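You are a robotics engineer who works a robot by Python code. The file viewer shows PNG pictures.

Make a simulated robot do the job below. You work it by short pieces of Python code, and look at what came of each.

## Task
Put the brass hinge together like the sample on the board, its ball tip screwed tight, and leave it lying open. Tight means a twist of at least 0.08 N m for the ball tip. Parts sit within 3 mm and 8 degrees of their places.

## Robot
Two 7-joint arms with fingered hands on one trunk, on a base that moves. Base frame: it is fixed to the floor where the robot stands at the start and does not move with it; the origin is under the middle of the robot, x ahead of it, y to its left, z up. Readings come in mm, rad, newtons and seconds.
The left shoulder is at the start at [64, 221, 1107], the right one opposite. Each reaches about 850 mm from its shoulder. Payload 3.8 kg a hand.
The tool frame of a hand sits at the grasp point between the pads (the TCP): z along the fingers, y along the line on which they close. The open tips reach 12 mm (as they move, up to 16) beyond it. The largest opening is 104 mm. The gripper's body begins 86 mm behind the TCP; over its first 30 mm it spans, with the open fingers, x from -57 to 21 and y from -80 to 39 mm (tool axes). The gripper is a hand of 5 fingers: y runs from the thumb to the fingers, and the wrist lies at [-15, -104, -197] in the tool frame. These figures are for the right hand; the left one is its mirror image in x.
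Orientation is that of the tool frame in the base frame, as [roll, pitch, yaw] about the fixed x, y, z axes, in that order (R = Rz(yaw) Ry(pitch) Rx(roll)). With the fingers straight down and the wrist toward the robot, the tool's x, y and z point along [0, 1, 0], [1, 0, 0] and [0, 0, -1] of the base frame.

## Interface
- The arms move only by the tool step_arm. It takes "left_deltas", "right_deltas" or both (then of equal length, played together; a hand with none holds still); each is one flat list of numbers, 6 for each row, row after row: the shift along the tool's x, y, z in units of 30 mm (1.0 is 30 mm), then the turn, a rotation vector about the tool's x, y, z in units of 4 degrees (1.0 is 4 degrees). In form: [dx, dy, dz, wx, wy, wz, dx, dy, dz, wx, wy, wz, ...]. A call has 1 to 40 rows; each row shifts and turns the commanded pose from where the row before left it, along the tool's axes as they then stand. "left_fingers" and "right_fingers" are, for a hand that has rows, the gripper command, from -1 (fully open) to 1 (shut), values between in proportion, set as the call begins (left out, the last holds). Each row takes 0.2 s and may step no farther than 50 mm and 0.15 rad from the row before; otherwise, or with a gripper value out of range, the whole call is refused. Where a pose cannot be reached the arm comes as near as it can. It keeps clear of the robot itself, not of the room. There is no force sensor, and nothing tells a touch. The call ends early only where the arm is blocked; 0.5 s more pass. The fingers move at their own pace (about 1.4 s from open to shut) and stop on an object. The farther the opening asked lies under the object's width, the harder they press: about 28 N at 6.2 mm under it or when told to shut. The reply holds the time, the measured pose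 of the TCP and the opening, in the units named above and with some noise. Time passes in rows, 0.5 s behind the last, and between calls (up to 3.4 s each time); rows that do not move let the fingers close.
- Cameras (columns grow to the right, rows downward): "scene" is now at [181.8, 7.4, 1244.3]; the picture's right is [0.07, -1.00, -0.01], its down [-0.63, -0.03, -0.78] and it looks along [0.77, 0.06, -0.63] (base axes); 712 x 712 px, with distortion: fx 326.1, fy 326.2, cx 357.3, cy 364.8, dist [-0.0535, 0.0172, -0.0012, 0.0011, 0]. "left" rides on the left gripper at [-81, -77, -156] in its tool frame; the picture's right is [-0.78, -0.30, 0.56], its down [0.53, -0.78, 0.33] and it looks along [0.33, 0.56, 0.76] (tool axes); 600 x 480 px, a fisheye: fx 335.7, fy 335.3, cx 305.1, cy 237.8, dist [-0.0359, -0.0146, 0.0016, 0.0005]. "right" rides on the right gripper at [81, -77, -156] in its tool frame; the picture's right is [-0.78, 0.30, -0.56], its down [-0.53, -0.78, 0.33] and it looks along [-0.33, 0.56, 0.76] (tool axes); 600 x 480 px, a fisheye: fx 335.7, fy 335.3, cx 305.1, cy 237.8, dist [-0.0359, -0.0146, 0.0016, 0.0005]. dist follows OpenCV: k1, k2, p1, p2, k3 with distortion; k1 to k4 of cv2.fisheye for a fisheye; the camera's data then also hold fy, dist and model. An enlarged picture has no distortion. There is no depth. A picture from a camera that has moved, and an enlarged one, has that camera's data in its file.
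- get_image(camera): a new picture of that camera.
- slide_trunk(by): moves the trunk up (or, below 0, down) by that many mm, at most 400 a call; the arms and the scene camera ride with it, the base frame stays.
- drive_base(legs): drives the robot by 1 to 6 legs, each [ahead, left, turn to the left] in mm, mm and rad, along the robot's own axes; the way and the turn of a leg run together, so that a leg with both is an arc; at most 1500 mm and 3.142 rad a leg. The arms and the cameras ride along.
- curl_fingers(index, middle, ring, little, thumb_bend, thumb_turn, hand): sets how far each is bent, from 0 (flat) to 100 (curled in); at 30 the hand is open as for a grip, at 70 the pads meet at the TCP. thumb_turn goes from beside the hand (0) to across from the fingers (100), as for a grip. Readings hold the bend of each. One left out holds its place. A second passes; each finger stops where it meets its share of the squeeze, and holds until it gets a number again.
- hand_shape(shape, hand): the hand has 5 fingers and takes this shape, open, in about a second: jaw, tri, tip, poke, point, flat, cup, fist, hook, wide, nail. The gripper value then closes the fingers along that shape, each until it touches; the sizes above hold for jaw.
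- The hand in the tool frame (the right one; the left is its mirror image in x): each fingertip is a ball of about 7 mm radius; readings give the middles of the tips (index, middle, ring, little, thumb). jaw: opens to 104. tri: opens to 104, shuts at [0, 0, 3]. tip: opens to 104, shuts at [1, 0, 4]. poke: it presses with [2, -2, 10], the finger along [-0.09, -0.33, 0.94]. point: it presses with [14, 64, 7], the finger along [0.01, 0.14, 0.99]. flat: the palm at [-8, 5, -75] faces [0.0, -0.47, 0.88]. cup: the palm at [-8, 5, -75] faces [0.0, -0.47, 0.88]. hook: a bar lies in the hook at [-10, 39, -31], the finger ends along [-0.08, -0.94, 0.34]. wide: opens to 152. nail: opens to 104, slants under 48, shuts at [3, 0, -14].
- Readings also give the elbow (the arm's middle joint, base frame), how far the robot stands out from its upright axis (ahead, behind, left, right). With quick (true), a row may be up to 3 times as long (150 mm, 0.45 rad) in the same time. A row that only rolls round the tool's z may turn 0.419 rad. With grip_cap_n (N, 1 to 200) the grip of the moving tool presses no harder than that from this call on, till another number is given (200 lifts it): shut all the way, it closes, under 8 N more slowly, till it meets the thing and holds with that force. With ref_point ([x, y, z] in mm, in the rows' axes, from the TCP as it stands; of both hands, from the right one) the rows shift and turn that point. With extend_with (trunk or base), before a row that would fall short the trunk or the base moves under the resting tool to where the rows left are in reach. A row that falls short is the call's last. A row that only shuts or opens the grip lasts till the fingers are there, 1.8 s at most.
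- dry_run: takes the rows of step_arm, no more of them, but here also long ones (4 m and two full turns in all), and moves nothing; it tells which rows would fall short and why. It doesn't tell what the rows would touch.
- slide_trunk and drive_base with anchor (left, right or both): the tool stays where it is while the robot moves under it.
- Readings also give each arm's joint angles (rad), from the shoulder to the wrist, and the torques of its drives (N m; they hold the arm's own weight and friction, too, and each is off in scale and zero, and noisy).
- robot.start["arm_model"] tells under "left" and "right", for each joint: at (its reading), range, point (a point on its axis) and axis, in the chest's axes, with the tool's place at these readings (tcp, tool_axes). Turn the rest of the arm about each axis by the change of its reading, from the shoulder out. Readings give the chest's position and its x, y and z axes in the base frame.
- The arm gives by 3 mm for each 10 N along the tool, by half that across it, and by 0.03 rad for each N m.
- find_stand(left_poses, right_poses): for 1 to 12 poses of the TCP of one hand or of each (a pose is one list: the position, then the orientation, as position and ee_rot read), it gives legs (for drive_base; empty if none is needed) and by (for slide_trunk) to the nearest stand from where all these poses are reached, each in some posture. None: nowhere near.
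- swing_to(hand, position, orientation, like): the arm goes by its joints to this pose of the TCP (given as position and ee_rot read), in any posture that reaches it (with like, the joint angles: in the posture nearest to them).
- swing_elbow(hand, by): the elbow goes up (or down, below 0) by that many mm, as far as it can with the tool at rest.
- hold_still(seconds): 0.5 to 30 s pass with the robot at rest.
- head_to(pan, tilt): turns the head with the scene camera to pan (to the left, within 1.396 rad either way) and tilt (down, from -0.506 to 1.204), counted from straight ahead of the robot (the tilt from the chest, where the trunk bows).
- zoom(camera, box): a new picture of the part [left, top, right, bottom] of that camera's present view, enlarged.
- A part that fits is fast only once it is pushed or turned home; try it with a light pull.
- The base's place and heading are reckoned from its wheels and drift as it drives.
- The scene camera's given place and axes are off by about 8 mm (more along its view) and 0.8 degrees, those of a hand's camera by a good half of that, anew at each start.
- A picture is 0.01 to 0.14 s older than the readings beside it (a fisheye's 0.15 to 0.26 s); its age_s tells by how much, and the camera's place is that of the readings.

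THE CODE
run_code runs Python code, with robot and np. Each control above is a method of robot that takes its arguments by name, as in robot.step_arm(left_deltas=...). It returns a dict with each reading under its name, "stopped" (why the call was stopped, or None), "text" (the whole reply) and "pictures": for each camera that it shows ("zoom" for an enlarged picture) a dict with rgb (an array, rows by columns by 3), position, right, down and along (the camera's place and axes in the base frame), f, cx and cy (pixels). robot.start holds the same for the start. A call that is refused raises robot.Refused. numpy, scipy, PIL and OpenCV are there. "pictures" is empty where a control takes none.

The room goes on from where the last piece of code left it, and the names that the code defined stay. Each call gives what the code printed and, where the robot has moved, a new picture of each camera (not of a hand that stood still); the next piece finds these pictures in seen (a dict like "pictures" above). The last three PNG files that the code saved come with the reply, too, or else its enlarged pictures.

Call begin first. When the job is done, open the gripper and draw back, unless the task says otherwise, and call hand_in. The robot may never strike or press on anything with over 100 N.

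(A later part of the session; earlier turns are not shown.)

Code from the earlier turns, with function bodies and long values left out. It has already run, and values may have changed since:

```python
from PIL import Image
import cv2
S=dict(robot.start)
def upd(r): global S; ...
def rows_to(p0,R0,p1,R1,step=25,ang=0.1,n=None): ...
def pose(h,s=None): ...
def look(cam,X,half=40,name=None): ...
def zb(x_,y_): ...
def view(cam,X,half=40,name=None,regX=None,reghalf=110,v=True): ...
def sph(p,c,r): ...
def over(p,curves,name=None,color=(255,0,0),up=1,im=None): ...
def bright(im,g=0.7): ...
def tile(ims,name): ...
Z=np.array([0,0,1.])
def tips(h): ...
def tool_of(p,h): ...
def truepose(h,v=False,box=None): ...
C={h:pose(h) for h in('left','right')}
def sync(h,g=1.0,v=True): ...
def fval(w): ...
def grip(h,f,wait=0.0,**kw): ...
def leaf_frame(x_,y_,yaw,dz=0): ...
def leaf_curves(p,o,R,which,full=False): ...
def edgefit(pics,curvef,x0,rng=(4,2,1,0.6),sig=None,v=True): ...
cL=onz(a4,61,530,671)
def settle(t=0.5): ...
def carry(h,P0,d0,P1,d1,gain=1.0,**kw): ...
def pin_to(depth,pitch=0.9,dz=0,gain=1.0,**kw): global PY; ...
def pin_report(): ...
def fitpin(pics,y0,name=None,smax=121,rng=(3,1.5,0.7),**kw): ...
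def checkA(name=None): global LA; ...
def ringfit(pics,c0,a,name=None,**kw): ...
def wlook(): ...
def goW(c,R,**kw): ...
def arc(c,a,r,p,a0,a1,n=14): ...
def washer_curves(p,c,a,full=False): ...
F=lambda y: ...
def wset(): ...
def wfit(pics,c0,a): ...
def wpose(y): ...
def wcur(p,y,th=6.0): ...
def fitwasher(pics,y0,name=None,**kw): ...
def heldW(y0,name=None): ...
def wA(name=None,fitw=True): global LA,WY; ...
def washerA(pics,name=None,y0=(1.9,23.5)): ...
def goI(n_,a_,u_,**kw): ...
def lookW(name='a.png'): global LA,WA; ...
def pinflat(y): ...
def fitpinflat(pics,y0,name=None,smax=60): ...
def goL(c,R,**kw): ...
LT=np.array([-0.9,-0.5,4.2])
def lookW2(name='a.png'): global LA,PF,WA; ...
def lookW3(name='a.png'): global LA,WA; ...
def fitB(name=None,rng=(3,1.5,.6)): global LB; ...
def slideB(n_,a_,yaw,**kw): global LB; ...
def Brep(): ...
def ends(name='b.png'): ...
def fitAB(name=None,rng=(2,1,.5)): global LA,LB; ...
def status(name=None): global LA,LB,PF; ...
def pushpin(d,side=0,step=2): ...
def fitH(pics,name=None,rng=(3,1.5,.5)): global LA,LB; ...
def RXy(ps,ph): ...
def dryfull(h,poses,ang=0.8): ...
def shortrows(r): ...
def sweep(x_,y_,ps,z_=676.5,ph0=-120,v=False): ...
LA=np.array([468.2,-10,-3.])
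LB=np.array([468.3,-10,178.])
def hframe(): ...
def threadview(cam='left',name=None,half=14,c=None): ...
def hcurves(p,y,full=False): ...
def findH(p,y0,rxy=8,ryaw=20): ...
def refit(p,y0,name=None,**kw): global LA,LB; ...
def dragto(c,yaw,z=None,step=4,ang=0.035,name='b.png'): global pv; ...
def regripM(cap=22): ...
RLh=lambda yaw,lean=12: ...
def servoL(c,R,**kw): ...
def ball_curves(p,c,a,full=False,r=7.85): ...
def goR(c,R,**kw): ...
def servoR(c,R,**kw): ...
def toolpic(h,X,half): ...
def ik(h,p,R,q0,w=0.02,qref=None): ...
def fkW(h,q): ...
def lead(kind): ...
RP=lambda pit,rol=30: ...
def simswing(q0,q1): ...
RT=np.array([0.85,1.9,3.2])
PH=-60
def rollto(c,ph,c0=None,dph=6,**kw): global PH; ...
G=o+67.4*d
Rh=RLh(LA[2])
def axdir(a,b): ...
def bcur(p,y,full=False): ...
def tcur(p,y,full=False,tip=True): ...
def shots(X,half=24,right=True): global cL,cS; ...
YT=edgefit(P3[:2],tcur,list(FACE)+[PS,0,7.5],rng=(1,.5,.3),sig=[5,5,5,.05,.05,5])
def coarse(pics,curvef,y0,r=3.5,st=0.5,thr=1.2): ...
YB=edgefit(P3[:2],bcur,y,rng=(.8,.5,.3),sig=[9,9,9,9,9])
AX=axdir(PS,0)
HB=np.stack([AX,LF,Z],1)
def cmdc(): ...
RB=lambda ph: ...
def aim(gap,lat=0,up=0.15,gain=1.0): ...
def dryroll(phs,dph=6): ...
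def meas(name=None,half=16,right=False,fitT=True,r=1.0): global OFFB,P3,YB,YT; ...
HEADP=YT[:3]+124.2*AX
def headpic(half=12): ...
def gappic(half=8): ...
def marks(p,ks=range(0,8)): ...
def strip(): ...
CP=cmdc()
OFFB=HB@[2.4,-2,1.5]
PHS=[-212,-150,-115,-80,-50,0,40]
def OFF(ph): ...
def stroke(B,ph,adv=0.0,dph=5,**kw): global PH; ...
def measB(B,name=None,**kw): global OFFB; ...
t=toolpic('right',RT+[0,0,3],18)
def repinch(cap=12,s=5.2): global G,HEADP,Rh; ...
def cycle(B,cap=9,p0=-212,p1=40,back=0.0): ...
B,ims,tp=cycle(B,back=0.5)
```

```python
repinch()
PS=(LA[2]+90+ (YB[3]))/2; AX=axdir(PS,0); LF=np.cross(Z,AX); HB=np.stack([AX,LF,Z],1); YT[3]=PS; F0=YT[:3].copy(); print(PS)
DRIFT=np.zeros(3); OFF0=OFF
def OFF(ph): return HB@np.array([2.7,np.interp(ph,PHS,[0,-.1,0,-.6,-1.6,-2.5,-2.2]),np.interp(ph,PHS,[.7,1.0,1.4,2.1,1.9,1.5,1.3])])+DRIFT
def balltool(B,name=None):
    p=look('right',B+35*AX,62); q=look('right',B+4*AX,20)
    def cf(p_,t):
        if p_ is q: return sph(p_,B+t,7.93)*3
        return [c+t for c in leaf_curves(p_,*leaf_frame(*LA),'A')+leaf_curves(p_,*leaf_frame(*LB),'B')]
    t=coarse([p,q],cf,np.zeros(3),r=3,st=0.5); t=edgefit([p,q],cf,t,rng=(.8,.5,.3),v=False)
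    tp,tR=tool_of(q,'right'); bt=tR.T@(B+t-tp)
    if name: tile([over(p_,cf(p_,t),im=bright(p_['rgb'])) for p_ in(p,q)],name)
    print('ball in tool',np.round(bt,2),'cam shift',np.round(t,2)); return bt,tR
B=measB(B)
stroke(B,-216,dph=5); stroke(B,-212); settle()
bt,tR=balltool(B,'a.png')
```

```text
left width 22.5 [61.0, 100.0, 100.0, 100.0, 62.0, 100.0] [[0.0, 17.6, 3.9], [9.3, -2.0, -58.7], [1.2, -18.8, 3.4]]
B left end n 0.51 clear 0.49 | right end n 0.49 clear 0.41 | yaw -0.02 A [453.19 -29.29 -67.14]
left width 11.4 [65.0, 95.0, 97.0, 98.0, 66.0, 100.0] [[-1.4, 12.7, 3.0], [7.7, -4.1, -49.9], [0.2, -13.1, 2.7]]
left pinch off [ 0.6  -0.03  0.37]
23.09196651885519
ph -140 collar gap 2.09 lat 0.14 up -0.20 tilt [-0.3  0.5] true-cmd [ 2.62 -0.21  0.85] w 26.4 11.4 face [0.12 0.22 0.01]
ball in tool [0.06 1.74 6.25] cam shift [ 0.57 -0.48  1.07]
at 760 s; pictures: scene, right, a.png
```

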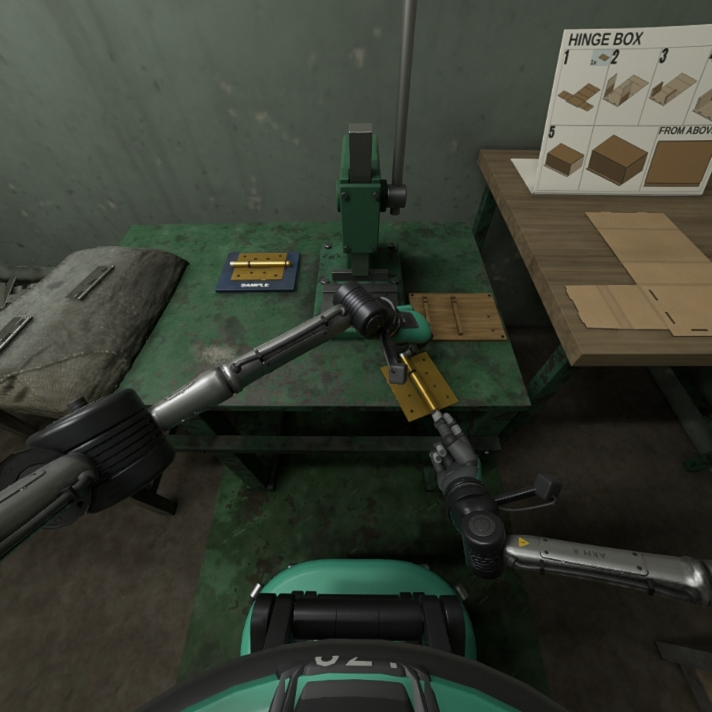

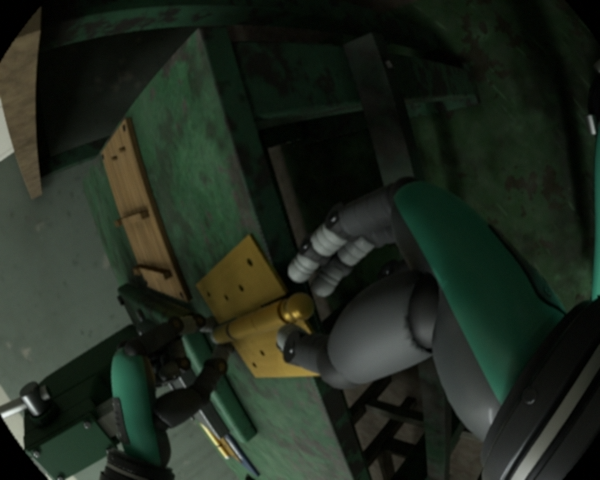

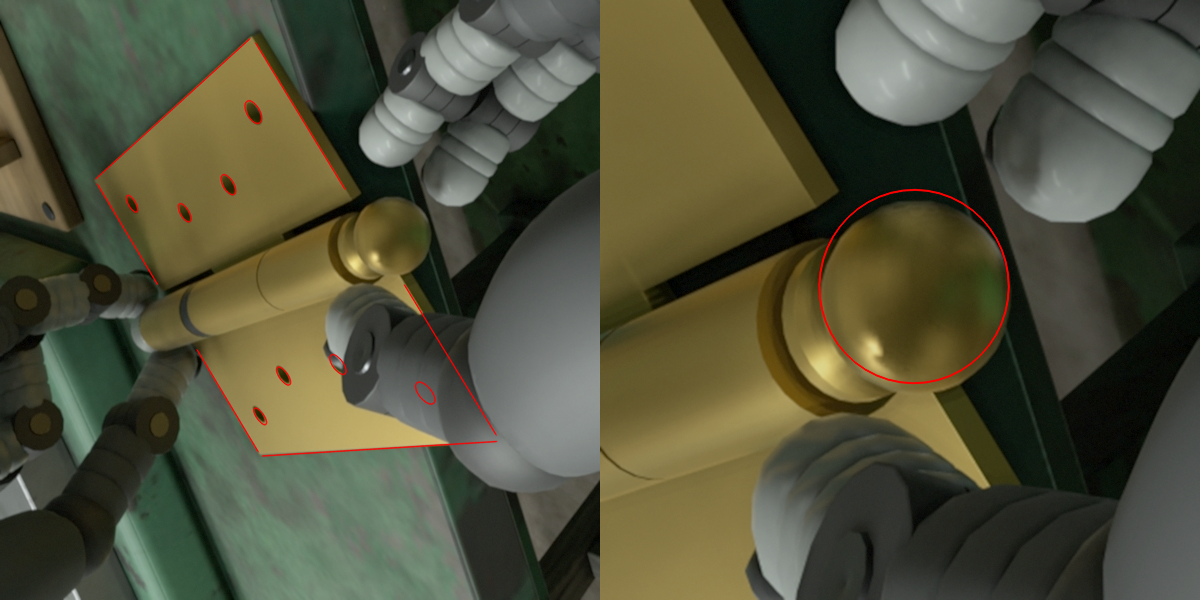

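```python
def balltool(B,name=None):
    o,d,R=hframe(); s=(o-B)@d; Bm=o-s*d
    p=look('right',B+35*AX,62); q=look('right',B+4*AX,20)
    cf=lambda p_,t:[c+t for c in leaf_curves(p_,*leaf_frame(*LA),'A')+leaf_curves(p_,*leaf_frame(*LB),'B')]
    t=coarse([p],cf,np.zeros(3),r=3,st=0.5); t=edgefit([p],cf,t,rng=(1,.6,.4),v=False)
    cb=lambda p_,x:sph(p_,x,7.93); x=edgefit([q],cb,Bm+t,rng=(1.2,.6,.4),sig=[.3,.3,.3],v=False)
    tp,tR=tool_of(q,'right'); bt=tR.T@(x-tp)
    if name: tile([over(p,cf(p,t),im=bright(p['rgb'])),over(q,cb(q,x),im=bright(q['rgb']))],name)
    print('ball in tool',np.round(bt,2),'cam shift',np.round(t,2),np.round(x-Bm-t,2)); return bt,tR
BT=np.array([0.85,1.7,3.9]); RT=BT.copy()
def centre(B,it=3,name=None):
    global DRIFT
    for i in range(it):
        settle(); bt,tR=balltool(B,name); e=tR@(bt-BT)
        DRIFT=DRIFT+(B-OFF(PH)-cmdc())
        if np.abs(bt-BT).max()<0.45 or i==it-1: break
        DRIFT=DRIFT-e*(1 if i==0 else 0.8); goR(B-OFF(PH),RB(PH))
    print('drift',np.round(HB.T@DRIFT,2))
centre(B,name='b.png')
def cycle(B,cap=9,p1=40):
    grip('right',1,wait=0.5,grip_cap_n=cap); ims=[strip()]
    Bg=stroke(B,-135,adv=1.0); Bm=measB(Bg); ims.append(strip())
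    Bg=stroke(Bg,p1,adv=1.0); Bm=measB(Bg,r=1.5); ims.append(strip())
    grip('right',fval(25),wait=0.5)
    stroke(Bm,-140,dph=6); B=measB(Bm); ims.append(strip())
    return B,ims
B,ims=cycle(B); tile(ims,'a.png')
```

```text
ball in tool [-0.58  0.97  6.11] cam shift [ 0.62 -0.45  0.89] [-0.2   0.05 -0.39]
ball in tool [0.2  1.3  4.21] cam shift [0.76 0.92 0.3 ] [-0.23 -0.1  -0.36]
ball in tool [0.64 2.27 3.6 ] cam shift [0.8  1.46 0.37] [-0.12 -0.22 -0.41]
drift [-3.24 -2.21 -0.04]
right width 8.1 [68.0, 68.0, 100.0, 100.0, 66.0, 100.0] [[9.1, 8.9, 3.9], [-9.2, 9.9, 3.6], [0.4, -12.7, 3.1]]
ph -135 collar gap 1.73 lat -0.18 up -0.02 tilt [0.1 0.6] true-cmd [-0.78 -2.83  1.17] w 6.9 12.3 face [-0.27  0.05 -0.1 ]
ph 40 collar gap 1.41 lat 0.11 up -0.10 tilt [0.4 0.7] true-cmd [-1.3  -4.84  1.12] w 8.5 12.0 face [-0.63 -0.05 -0.19]
right width 24.6 [60.0, 60.0, 95.0, 97.0, 61.0, 100.0] [[9.4, 20.3, 4.5], [-8.5, 19.4, 4.4], [-0.5, -20.6, 2.7]]
ph -140 collar gap 1.18 lat 0.10 up -0.13 tilt [-0.   0.2] true-cmd [-0.32 -2.16  1.2 ] w 24.6 11.9 face [-0.64 -0.   -0.13]
at 784 s; pictures: scene, right, b.png, a.png
```

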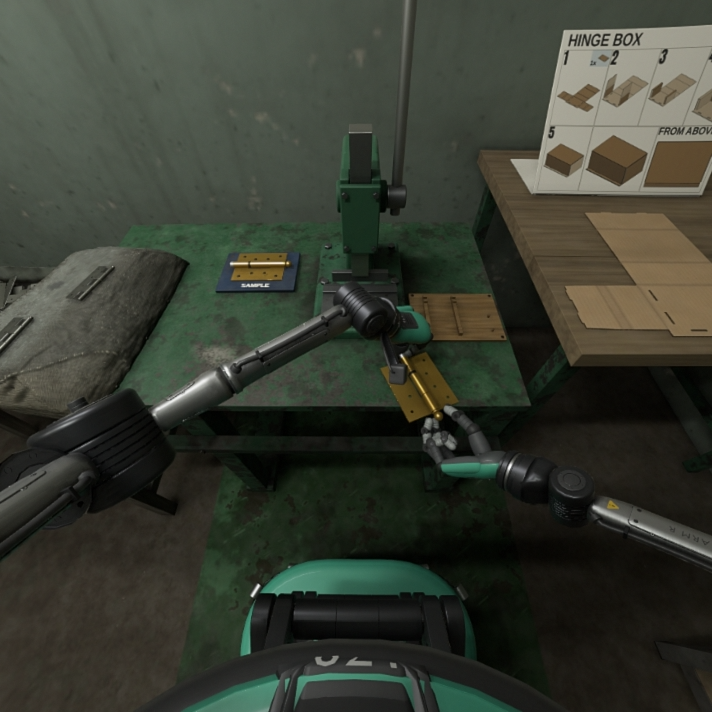

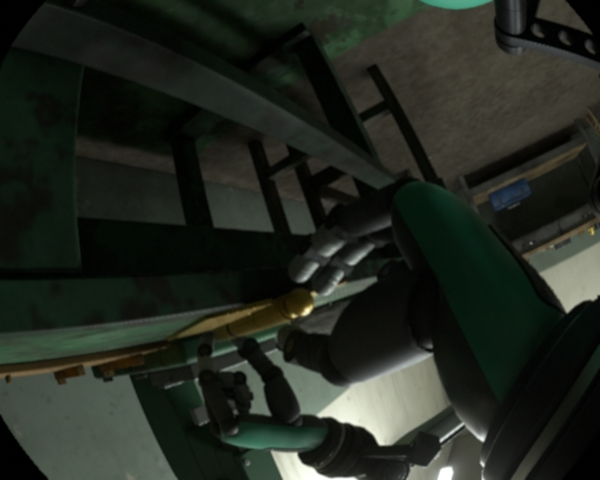

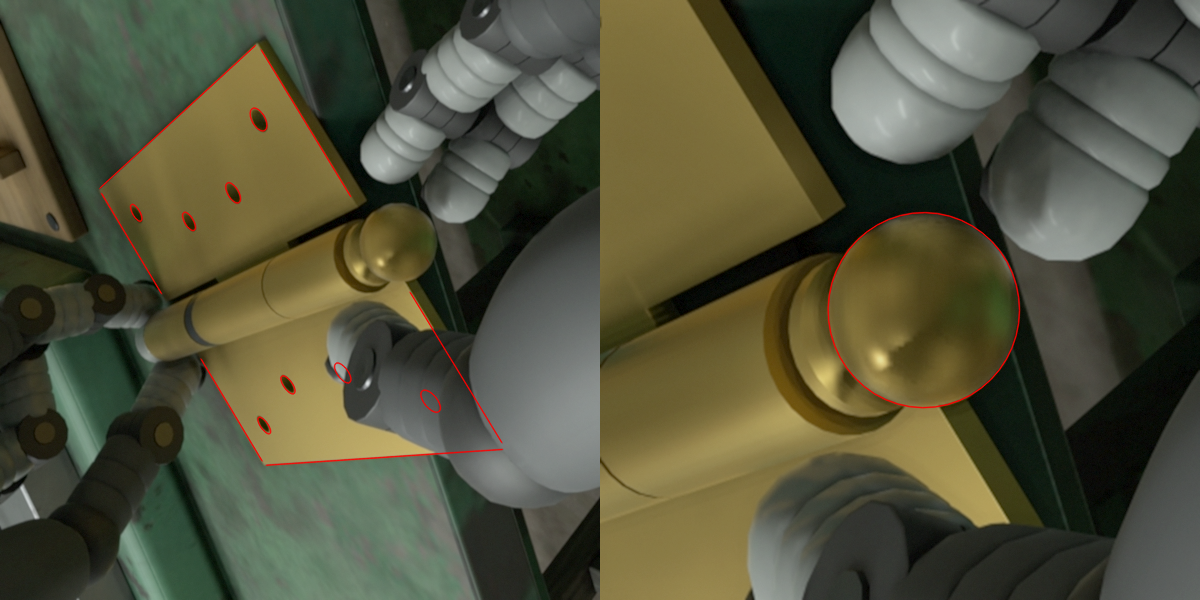

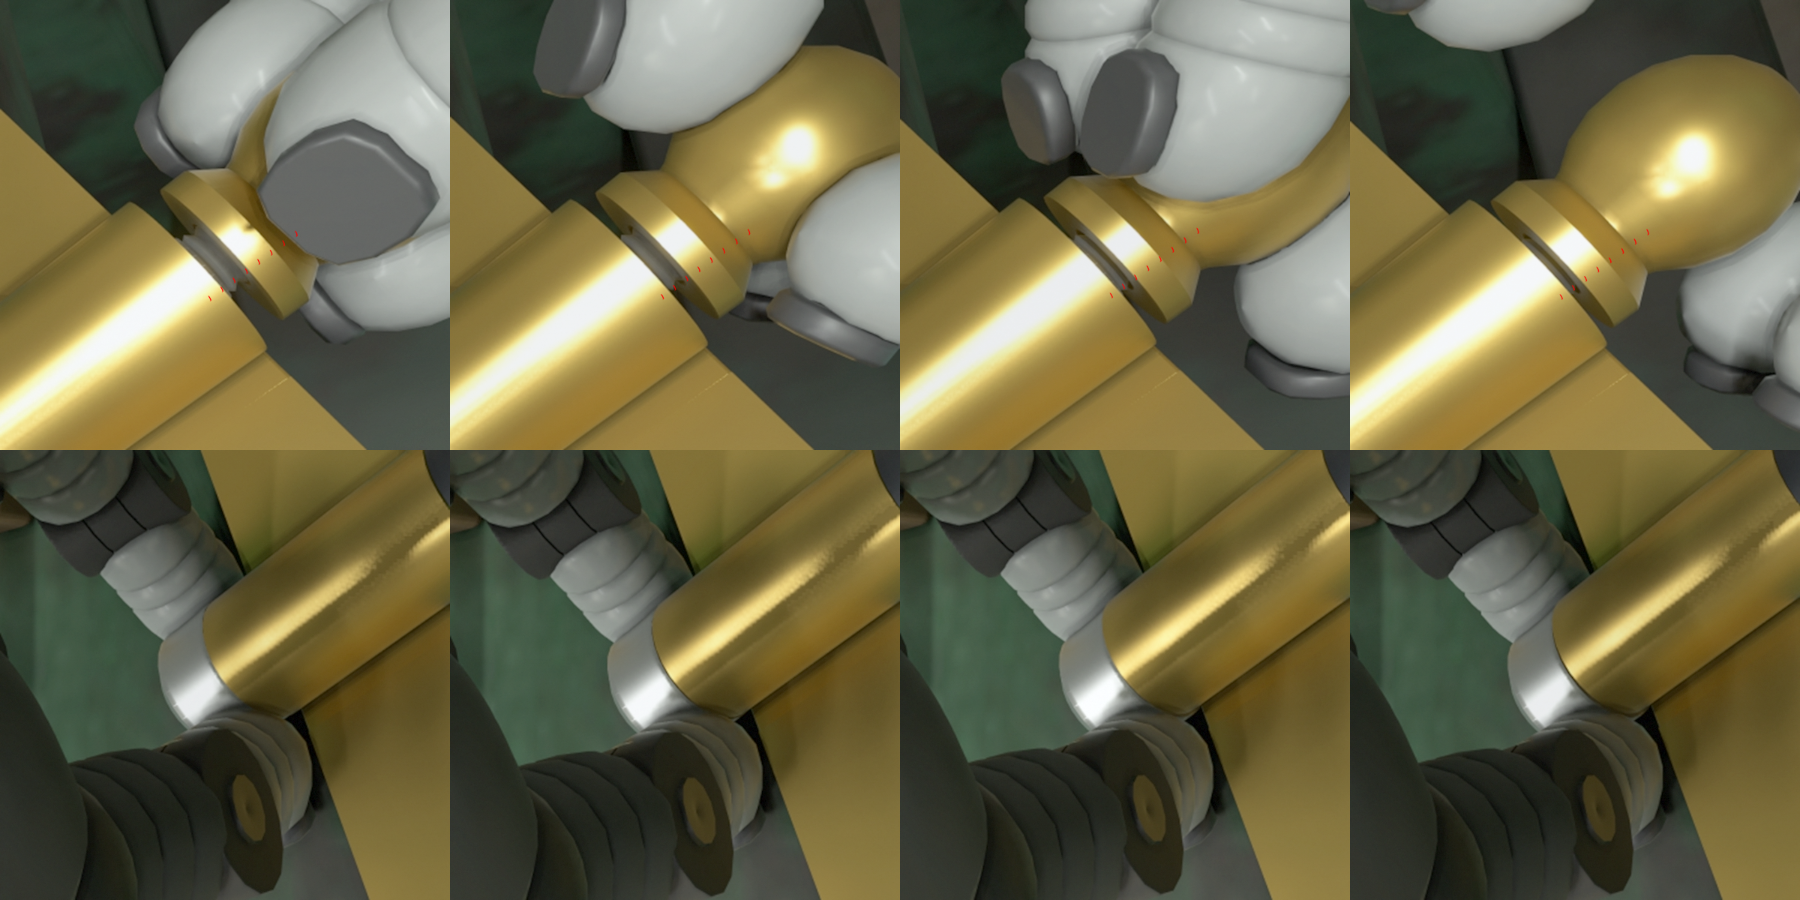

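```python
repinch(cap=18)
B=measB(B); stroke(B,-216,dph=5); stroke(B,-212); centre(B)
LOG={}
def tq(n=3):
    a=[];b=[]
    for i in range(n):
        if i: settle()
        a.append(S['right_joint torques']); b.append(S['left_joint torques'])
    return np.mean(a,0),np.mean(b,0)
def slow(B,key,cap,phs=(-190,-165,-140,-110,-80,-50,-20,10,40),close=True):
    ims=[]; LOG.setdefault(key,{})
    if close: grip('right',1,wait=0.5,grip_cap_n=cap); LOG[key][PH]=tq()+(S['right_joint angles'],)
    for ph in phs:
        B=stroke(B,ph,adv=1.0,dph=4); LOG[key][ph]=tq()+(S['right_joint angles'],)
        print(ph,'R',np.round(LOG[key][ph][0][3:],2),'L',np.round(LOG[key][ph][1][3:],2),'w',S['right_width'],S['left_width'],S['right_bend'][:2],S['right_bend'][4])
        ims.append(cv2.resize(strip(),(360,720)))
    return B,ims
Bg,ims=slow(B,'s6',15); tile(ims[:5],'a.png'); tile(ims[5:],'b.png'); Bm=measB(Bg,r=1.5)
```

```text
left width 22.0 [65.0, 95.0, 98.0, 98.0, 63.0, 100.0] [[-0.7, 13.3, 2.8], [8.7, -3.2, -51.0], [0.1, -14.7, 2.1]]
B left end n 0.18 clear 0.04 | right end n 0.42 clear 0.86 | yaw 0.29 A [452.64 -29.94 -67.32]
left width 10.8 [66.0, 95.0, 97.0, 99.0, 66.0, 100.0] [[-3.0, 11.1, 3.6], [7.4, -3.8, -50.5], [-1.1, -12.7, 2.2]]
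left pinch off [-0.43 -0.58  0.81]
ph -140 collar gap 1.33 lat 1.07 up 0.76 tilt [-0.8  0.8] true-cmd [-0.61 -0.93  1.2 ] w 24.6 10.8 face [-0.78  0.11 -0.92]
ball in tool [-0.89  0.87  3.88] cam shift [-3.83 -0.33  0.77] [ 1.79  2.24 -0.26]
ball in tool [1.03 1.86 4.54] cam shift [-3.18  0.47  1.17] [ 2.22  2.44 -0.89]
ball in tool [0.85 1.44 3.43] cam shift [-2.9   0.66 -0.16] [ 1.24  2.13 -0.07]
drift [-3.79 -3.92  0.19]
right width 4.3 [67.0, 68.0, 100.0, 100.0, 68.0, 100.0] [[9.4, 9.2, 5.3], [-8.7, 9.5, 4.1], [-0.9, -11.3, 3.3]]
-190 R [ 5.67 -0.82 -0.09 -0.02] L [5.13 0.05 0.64 0.04] w 3.7 11.3 [67.0, 68.0] 68.0
-165 R [ 4.51 -0.33  0.03  0.04] L [5.28 0.11 0.62 0.06] w 3.6 11.4 [67.0, 68.0] 68.0
-140 R [ 4.38 -0.02 -0.07  0.11] L [ 5.04 -0.03  0.63  0.03] w 4.0 10.2 [68.0, 68.0] 68.0
-110 R [4.86 0.27 0.21 0.15] L [5.3  0.08 0.71 0.05] w 4.3 11.8 [68.0, 68.0] 67.0
-80 R [3.99 0.13 0.08 0.24] L [5.21 0.04 0.7  0.04] w 4.7 11.9 [68.0, 68.0] 67.0
-50 R [3.87 0.12 0.21 0.13] L [ 4.88 -0.22  0.71  0.  ] w 4.9 11.4 [68.0, 68.0] 67.0
-20 R [ 3.96 -0.22  0.05  0.13] L [ 4.95 -0.09  0.72 -0.01] w 4.7 12.1 [68.0, 67.0] 68.0
10 R [ 4.12 -0.06  0.32 -0.02] L [ 4.5  -0.02  0.51  0.01] w 4.2 9.5 [68.0, 67.0] 68.0
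40 R [ 4.11 -0.28  0.05 -0.03] L [4.5  0.11 0.54 0.02] w 4.7 9.6 [69.0, 67.0] 68.0
ph 40 collar gap 0.35 lat 2.75 up 1.76 tilt [-2.1 -0.3] true-cmd [-1.99 -4.43  1.7 ] w 4.7 9.6 face [-1.97 -0.12 -1.9 ]
at 825 s; pictures: scene, right, a.png, b.png
```

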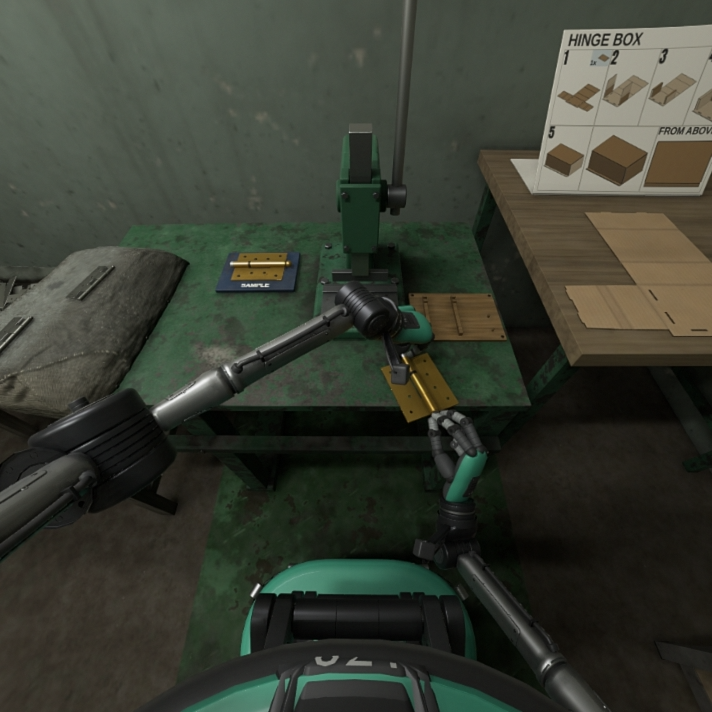

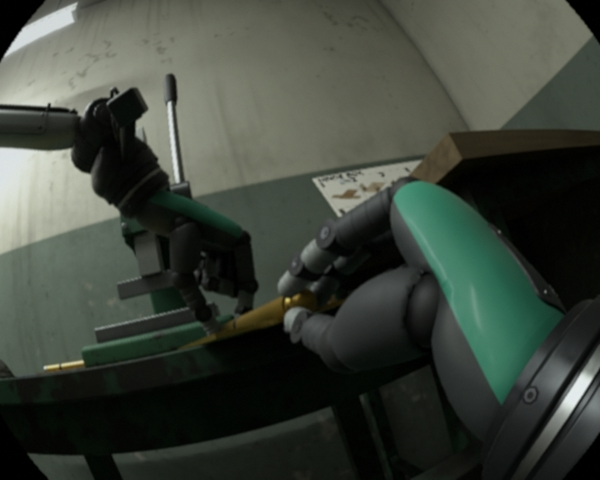

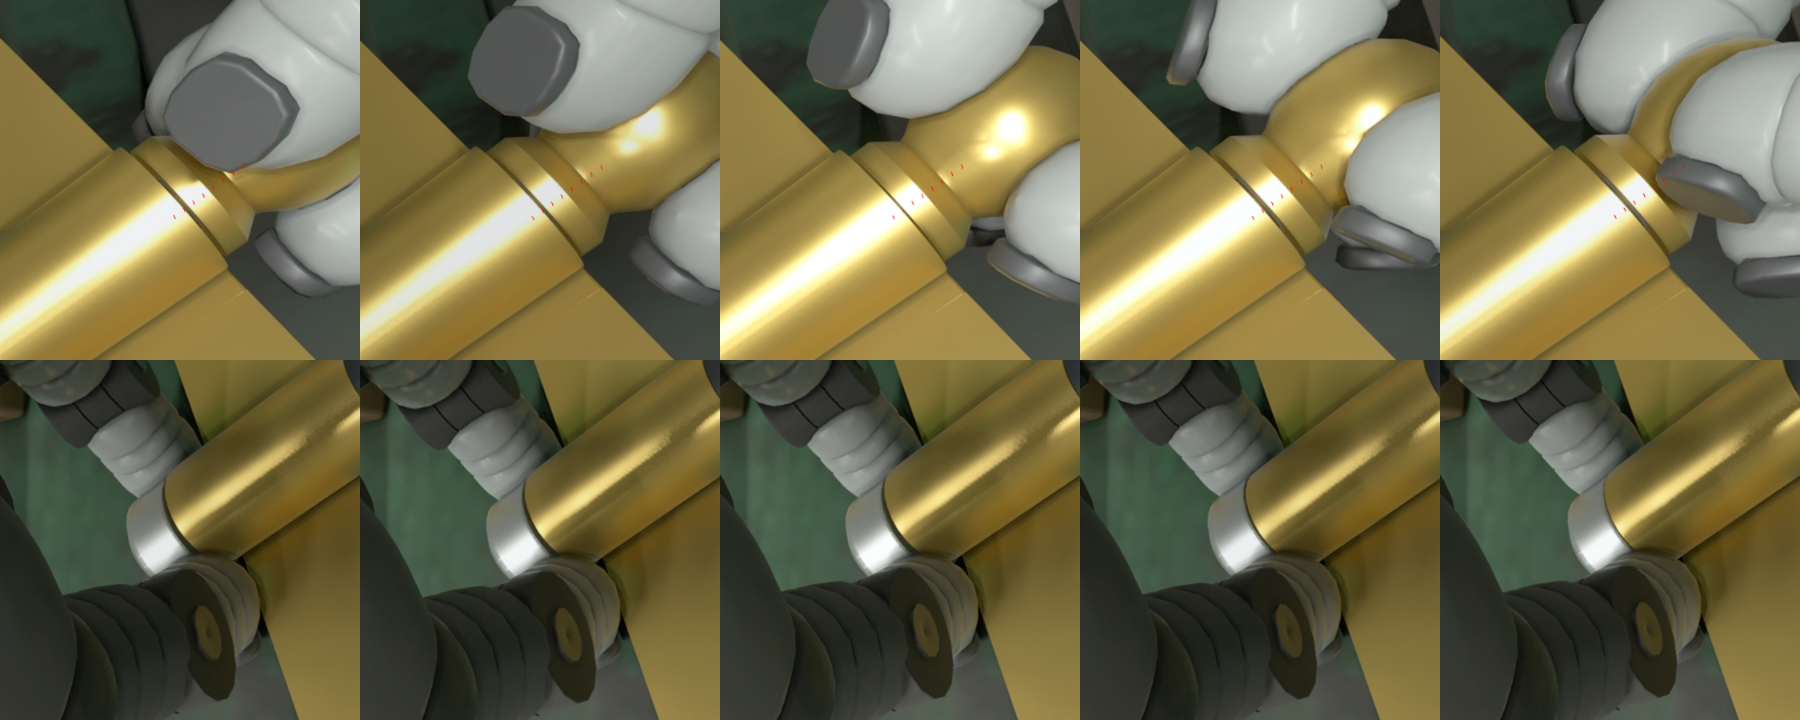

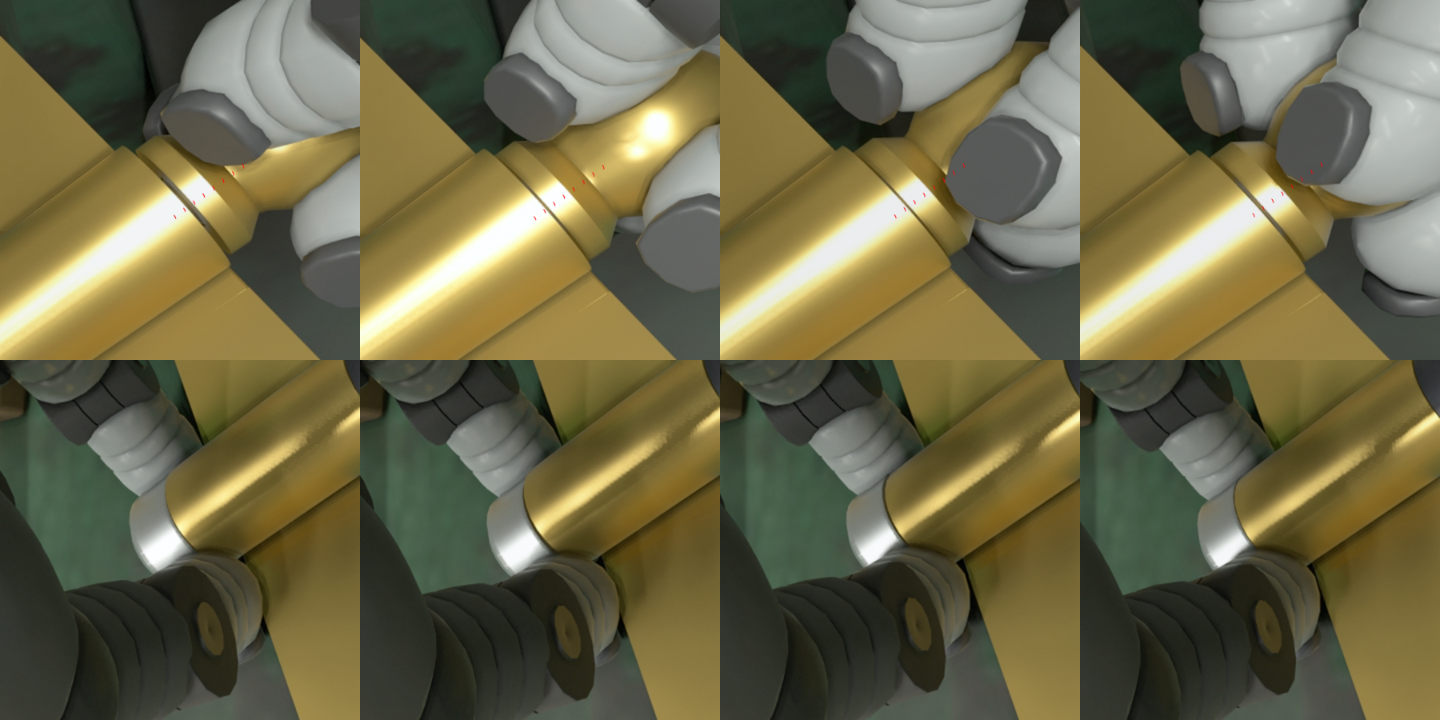

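```python
def refresh(name=None):
    global YT,F0,HEADP,cL,cS
    pv=view('left',[470,-20,672],90,v=False); refit(pv,LA,name,rxy=5,ryaw=4); o,d,R=hframe(); HEADP=o+62.1*d
    YT[:3]=o-62.1*d+[0.1,-0.95,-0.65]; YT[3]=LA[2]+90; cL=pv['c']; return pv
pv=refresh('a.png'); print(LA,LB,tips('left')[[0,4]],HB.T@(tool_of(pv,'left')[0]+tool_of(pv,'left')[1]@LT-HEADP))
Bm=measB(YT[:3]-11.3*AX,'b.png',r=1.5,right=True)
h=headpic(22); Image.fromarray(bright(h['rgb'])).save('c.png')
```

```text
coarse 0.01 [451.636 -29.941 -69.321]
B left end n 0.20 clear 0.80 | right end n 0.60 clear 0.11 | yaw 0.49 A [451.38 -29.82 -68.83]
[451.382 -29.821 -68.832] [451.567 -30.148 111.657] [[ -2.3  11.8   3.8]
 [ -0.8 -12.3   2.1]] [5.655 0.747 2.923]
ph 40 collar gap 0.53 lat 0.20 up -0.13 tilt [-2.2 -0.3] true-cmd [-2.01 -4.46  1.65] w 4.7 9.6 face [-1.8   2.38 -0.07]
at 825 s; pictures: a.png, b.png, c.png
```

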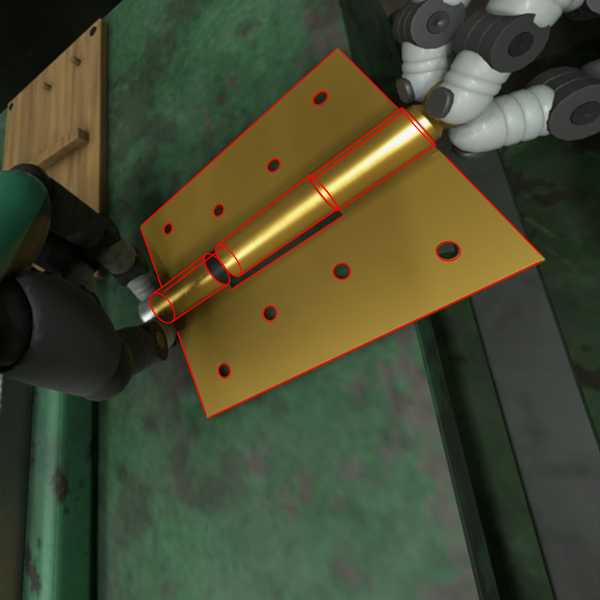

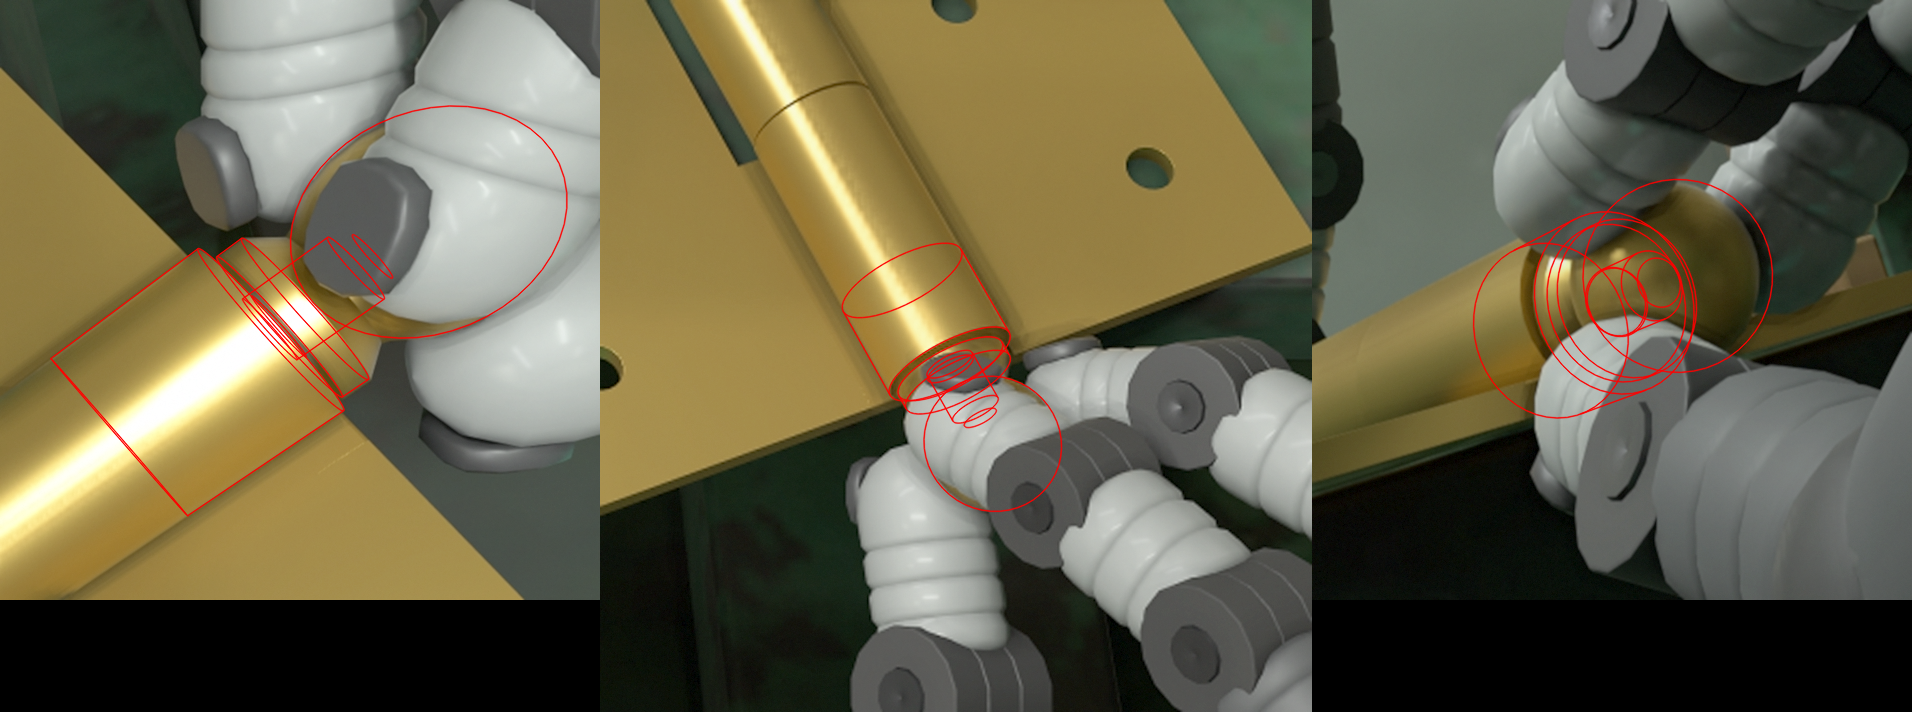

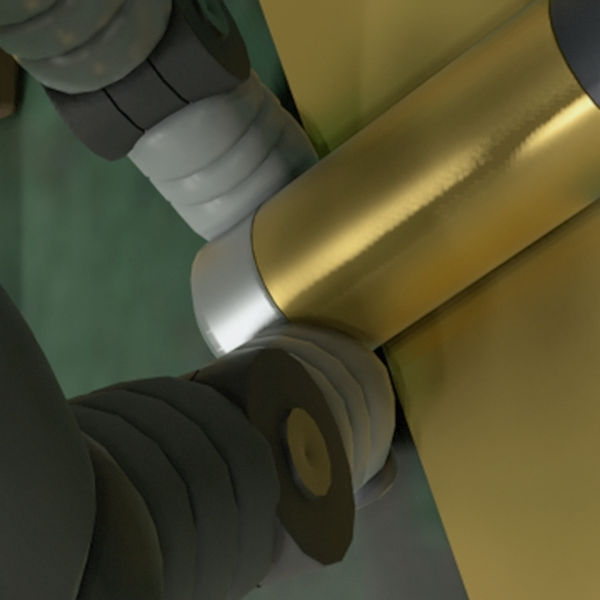

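```python
grip('right',fval(25),wait=0.5)
stroke(Bm,-140,dph=6)
goL(G+[0,0,1.5],Rh,fingers=fval(27)); settle(1.2); print(tips('left')[[0,4]])
pv=refresh(); o,d,R=hframe()
G=o+(62.1+4.8)*d; G[2]=zb(*G[:2])+9.3; Rh=RLh(LA[2])
servoL(G+[0,0,2],Rh,it=2,tol=0.3); goL(G,Rh); settle(); sync('left',g=0)
grip('left',1,wait=1.0,grip_cap_n=24); t=truepose('left'); print('left pinch off',np.round(HB.T@(t[0]+t[1]@LT-G),2))
pv=refresh('a.png')
PS=LA[2]+90; AX=axdir(PS,0); LF=np.cross(Z,AX); HB=np.stack([AX,LF,Z],1); F0=YT[:3].copy()
B=measB(YT[:3]-11.1*AX,'b.png',r=1.5)
h=headpic(22); Image.fromarray(bright(h['rgb'])).save('c.png')
```

```text
right width 24.9 [60.0, 60.0, 95.0, 96.0, 61.0, 100.0] [[9.7, 20.7, 3.7], [-9.5, 20.7, 4.8], [0.3, -20.1, 3.2]]
[[ -0.9  20.8   3.6]
 [ -0.2 -22.3   2.4]]
coarse 0.0 [451.382 -29.821 -68.832]
B left end n 0.34 clear 0.86 | right end n 0.27 clear 0.04 | yaw -0.08 A [451.34 -29.76 -68.27]
left servo 2 true [512.79  -5.57 683.92] off [-0.88 -0.11 -0.16] [-0.01  0.    0.05]
left true [513.85  -5.77 682.78] off [ 0.18 -0.32  0.7 ] [-0.04 -0.04  0.04]
left width 8.6 [66.0, 100.0, 100.0, 100.0, 65.0, 100.0] [[-1.1, 10.6, 3.5], [8.6, -1.9, -58.1], [0.6, -12.5, 2.1]]
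left pinch off [0.15 0.02 1.17]
coarse 0.0 [451.336 -29.764 -68.266]
B left end n 0.46 clear 0.68 | right end n 0.48 clear 0.22 | yaw 0.03 A [451.13 -29.69 -68.39]
ph -140 collar gap 0.70 lat 0.27 up -0.12 tilt [0.3 0.5] true-cmd [-1.24 -4.67  1.  ] w 24.9 8.6 face [ 0.15 -0.18 -0.2 ]
at 841 s; pictures: scene, right, a.png, b.png, c.png
```

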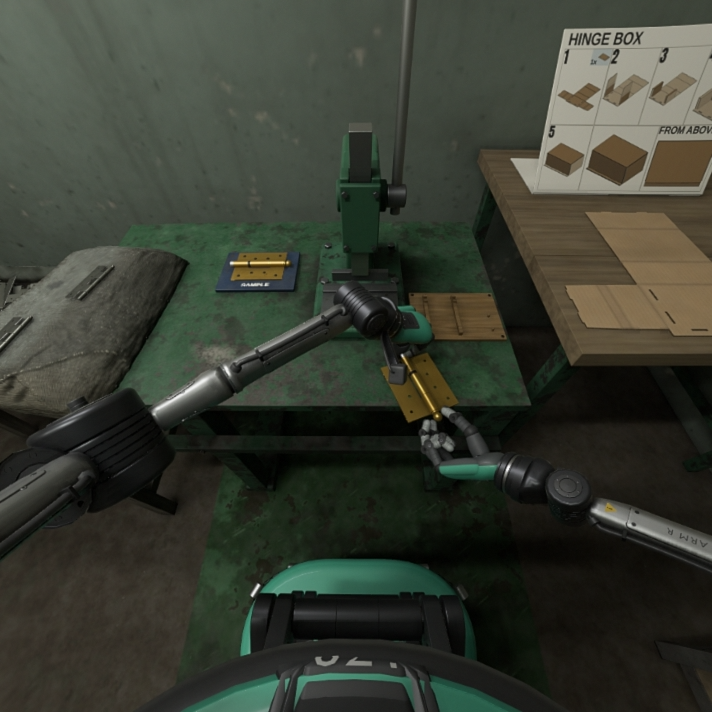

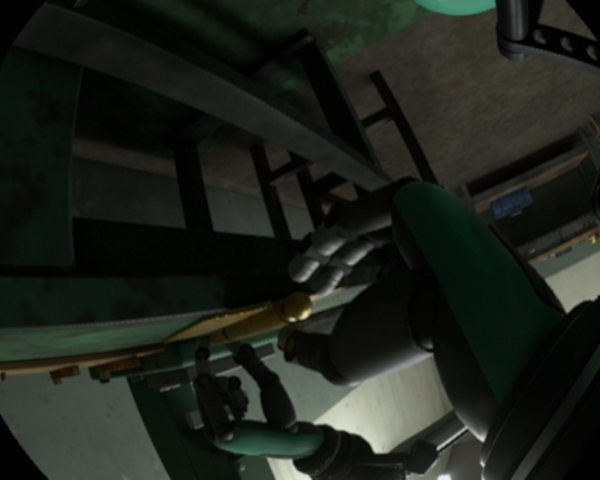

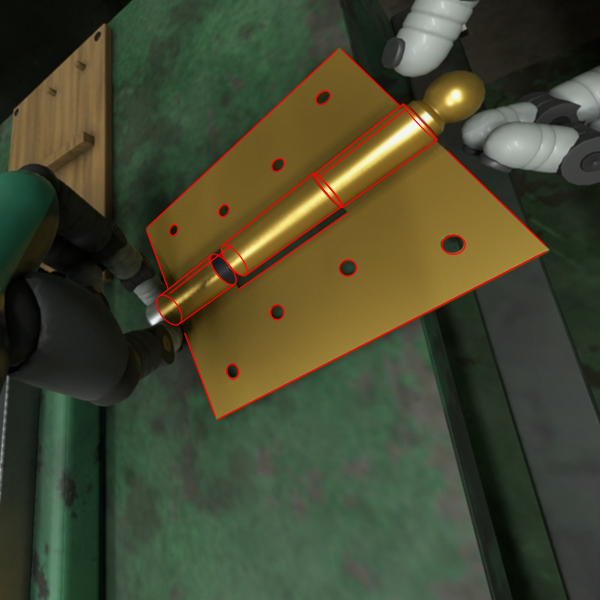

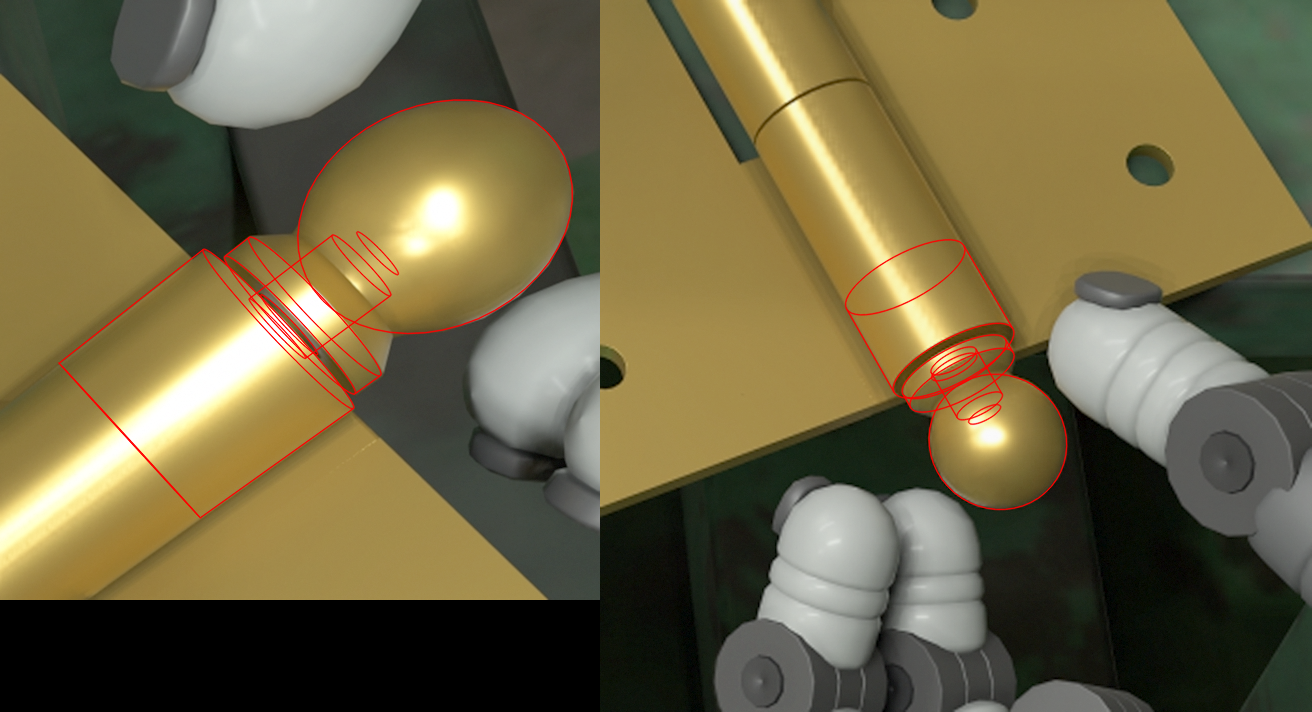

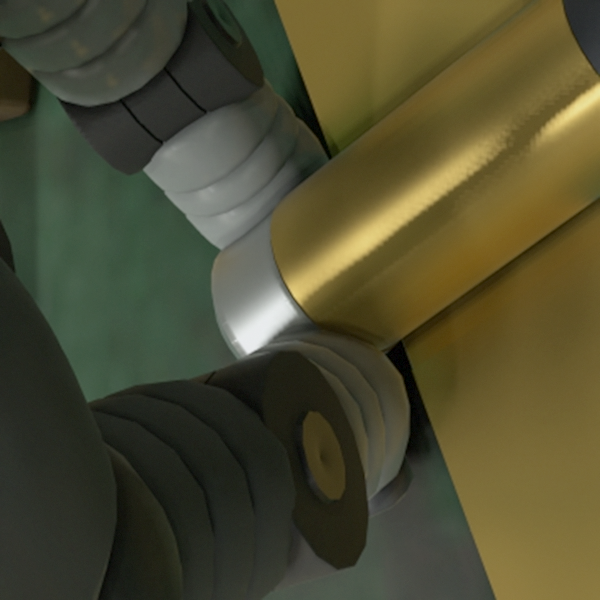

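```python
stroke(B,-216,dph=5); stroke(B,-212); centre(B)
def tq(n=6):
    a=[];b=[]
    for i in range(n):
        if i: settle()
        a.append(S['right_joint torques']); b.append(S['left_joint torques'])
    return np.mean(a,0),np.mean(b,0)
def stroke0(B,ph,**kw): return stroke(B,ph,adv=0.0,**kw)
Bg,ims=slow(B,'s7',20,phs=(-190,-165,-140)); tile(ims,'a.png'); Bm=measB(Bg,'b.png',r=1.5)
```

```text
ball in tool [2.21 1.98 5.15] cam shift [-0.85  0.89  0.79] [ 0.01 -0.18 -0.35]
ball in tool [0.78 0.89 3.51] cam shift [-0.12 -0.26  0.65] [ 0.04 -0.21 -0.4 ]
ball in tool [0.88 0.83 3.62] cam shift [-0.11 -0.21  0.73] [ 0.04 -0.23 -0.4 ]
drift [-4.6  -3.06 -0.8 ]
right width 5.3 [67.0, 69.0, 99.0, 100.0, 68.0, 100.0] [[7.8, 11.0, 3.8], [-7.9, 9.2, 4.0], [0.7, -11.4, 3.5]]
-190 R [ 4.31 -0.15 -0.42  0.11] L [ 4.08 -0.17  0.46 -0.02] w 4.2 8.2 [68.0, 70.0] 68.0
-165 R [ 3.41  0.12 -0.11  0.22] L [ 4.36 -0.02  0.58 -0.  ] w 3.8 8.3 [67.0, 71.0] 68.0
-140 R [2.81 0.21 0.11 0.3 ] L [ 4.33 -0.02  0.55  0.  ] w 3.9 8.3 [67.0, 72.0] 69.0
ph -140 collar gap 1.02 lat 0.29 up -0.40 tilt [-0.2 -1.1] true-cmd [-2.84 -4.4   0.05] w 3.9 8.3 face [-0.26 -1.55 -0.48]
at 865 s; pictures: scene, right, a.png, b.png
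```

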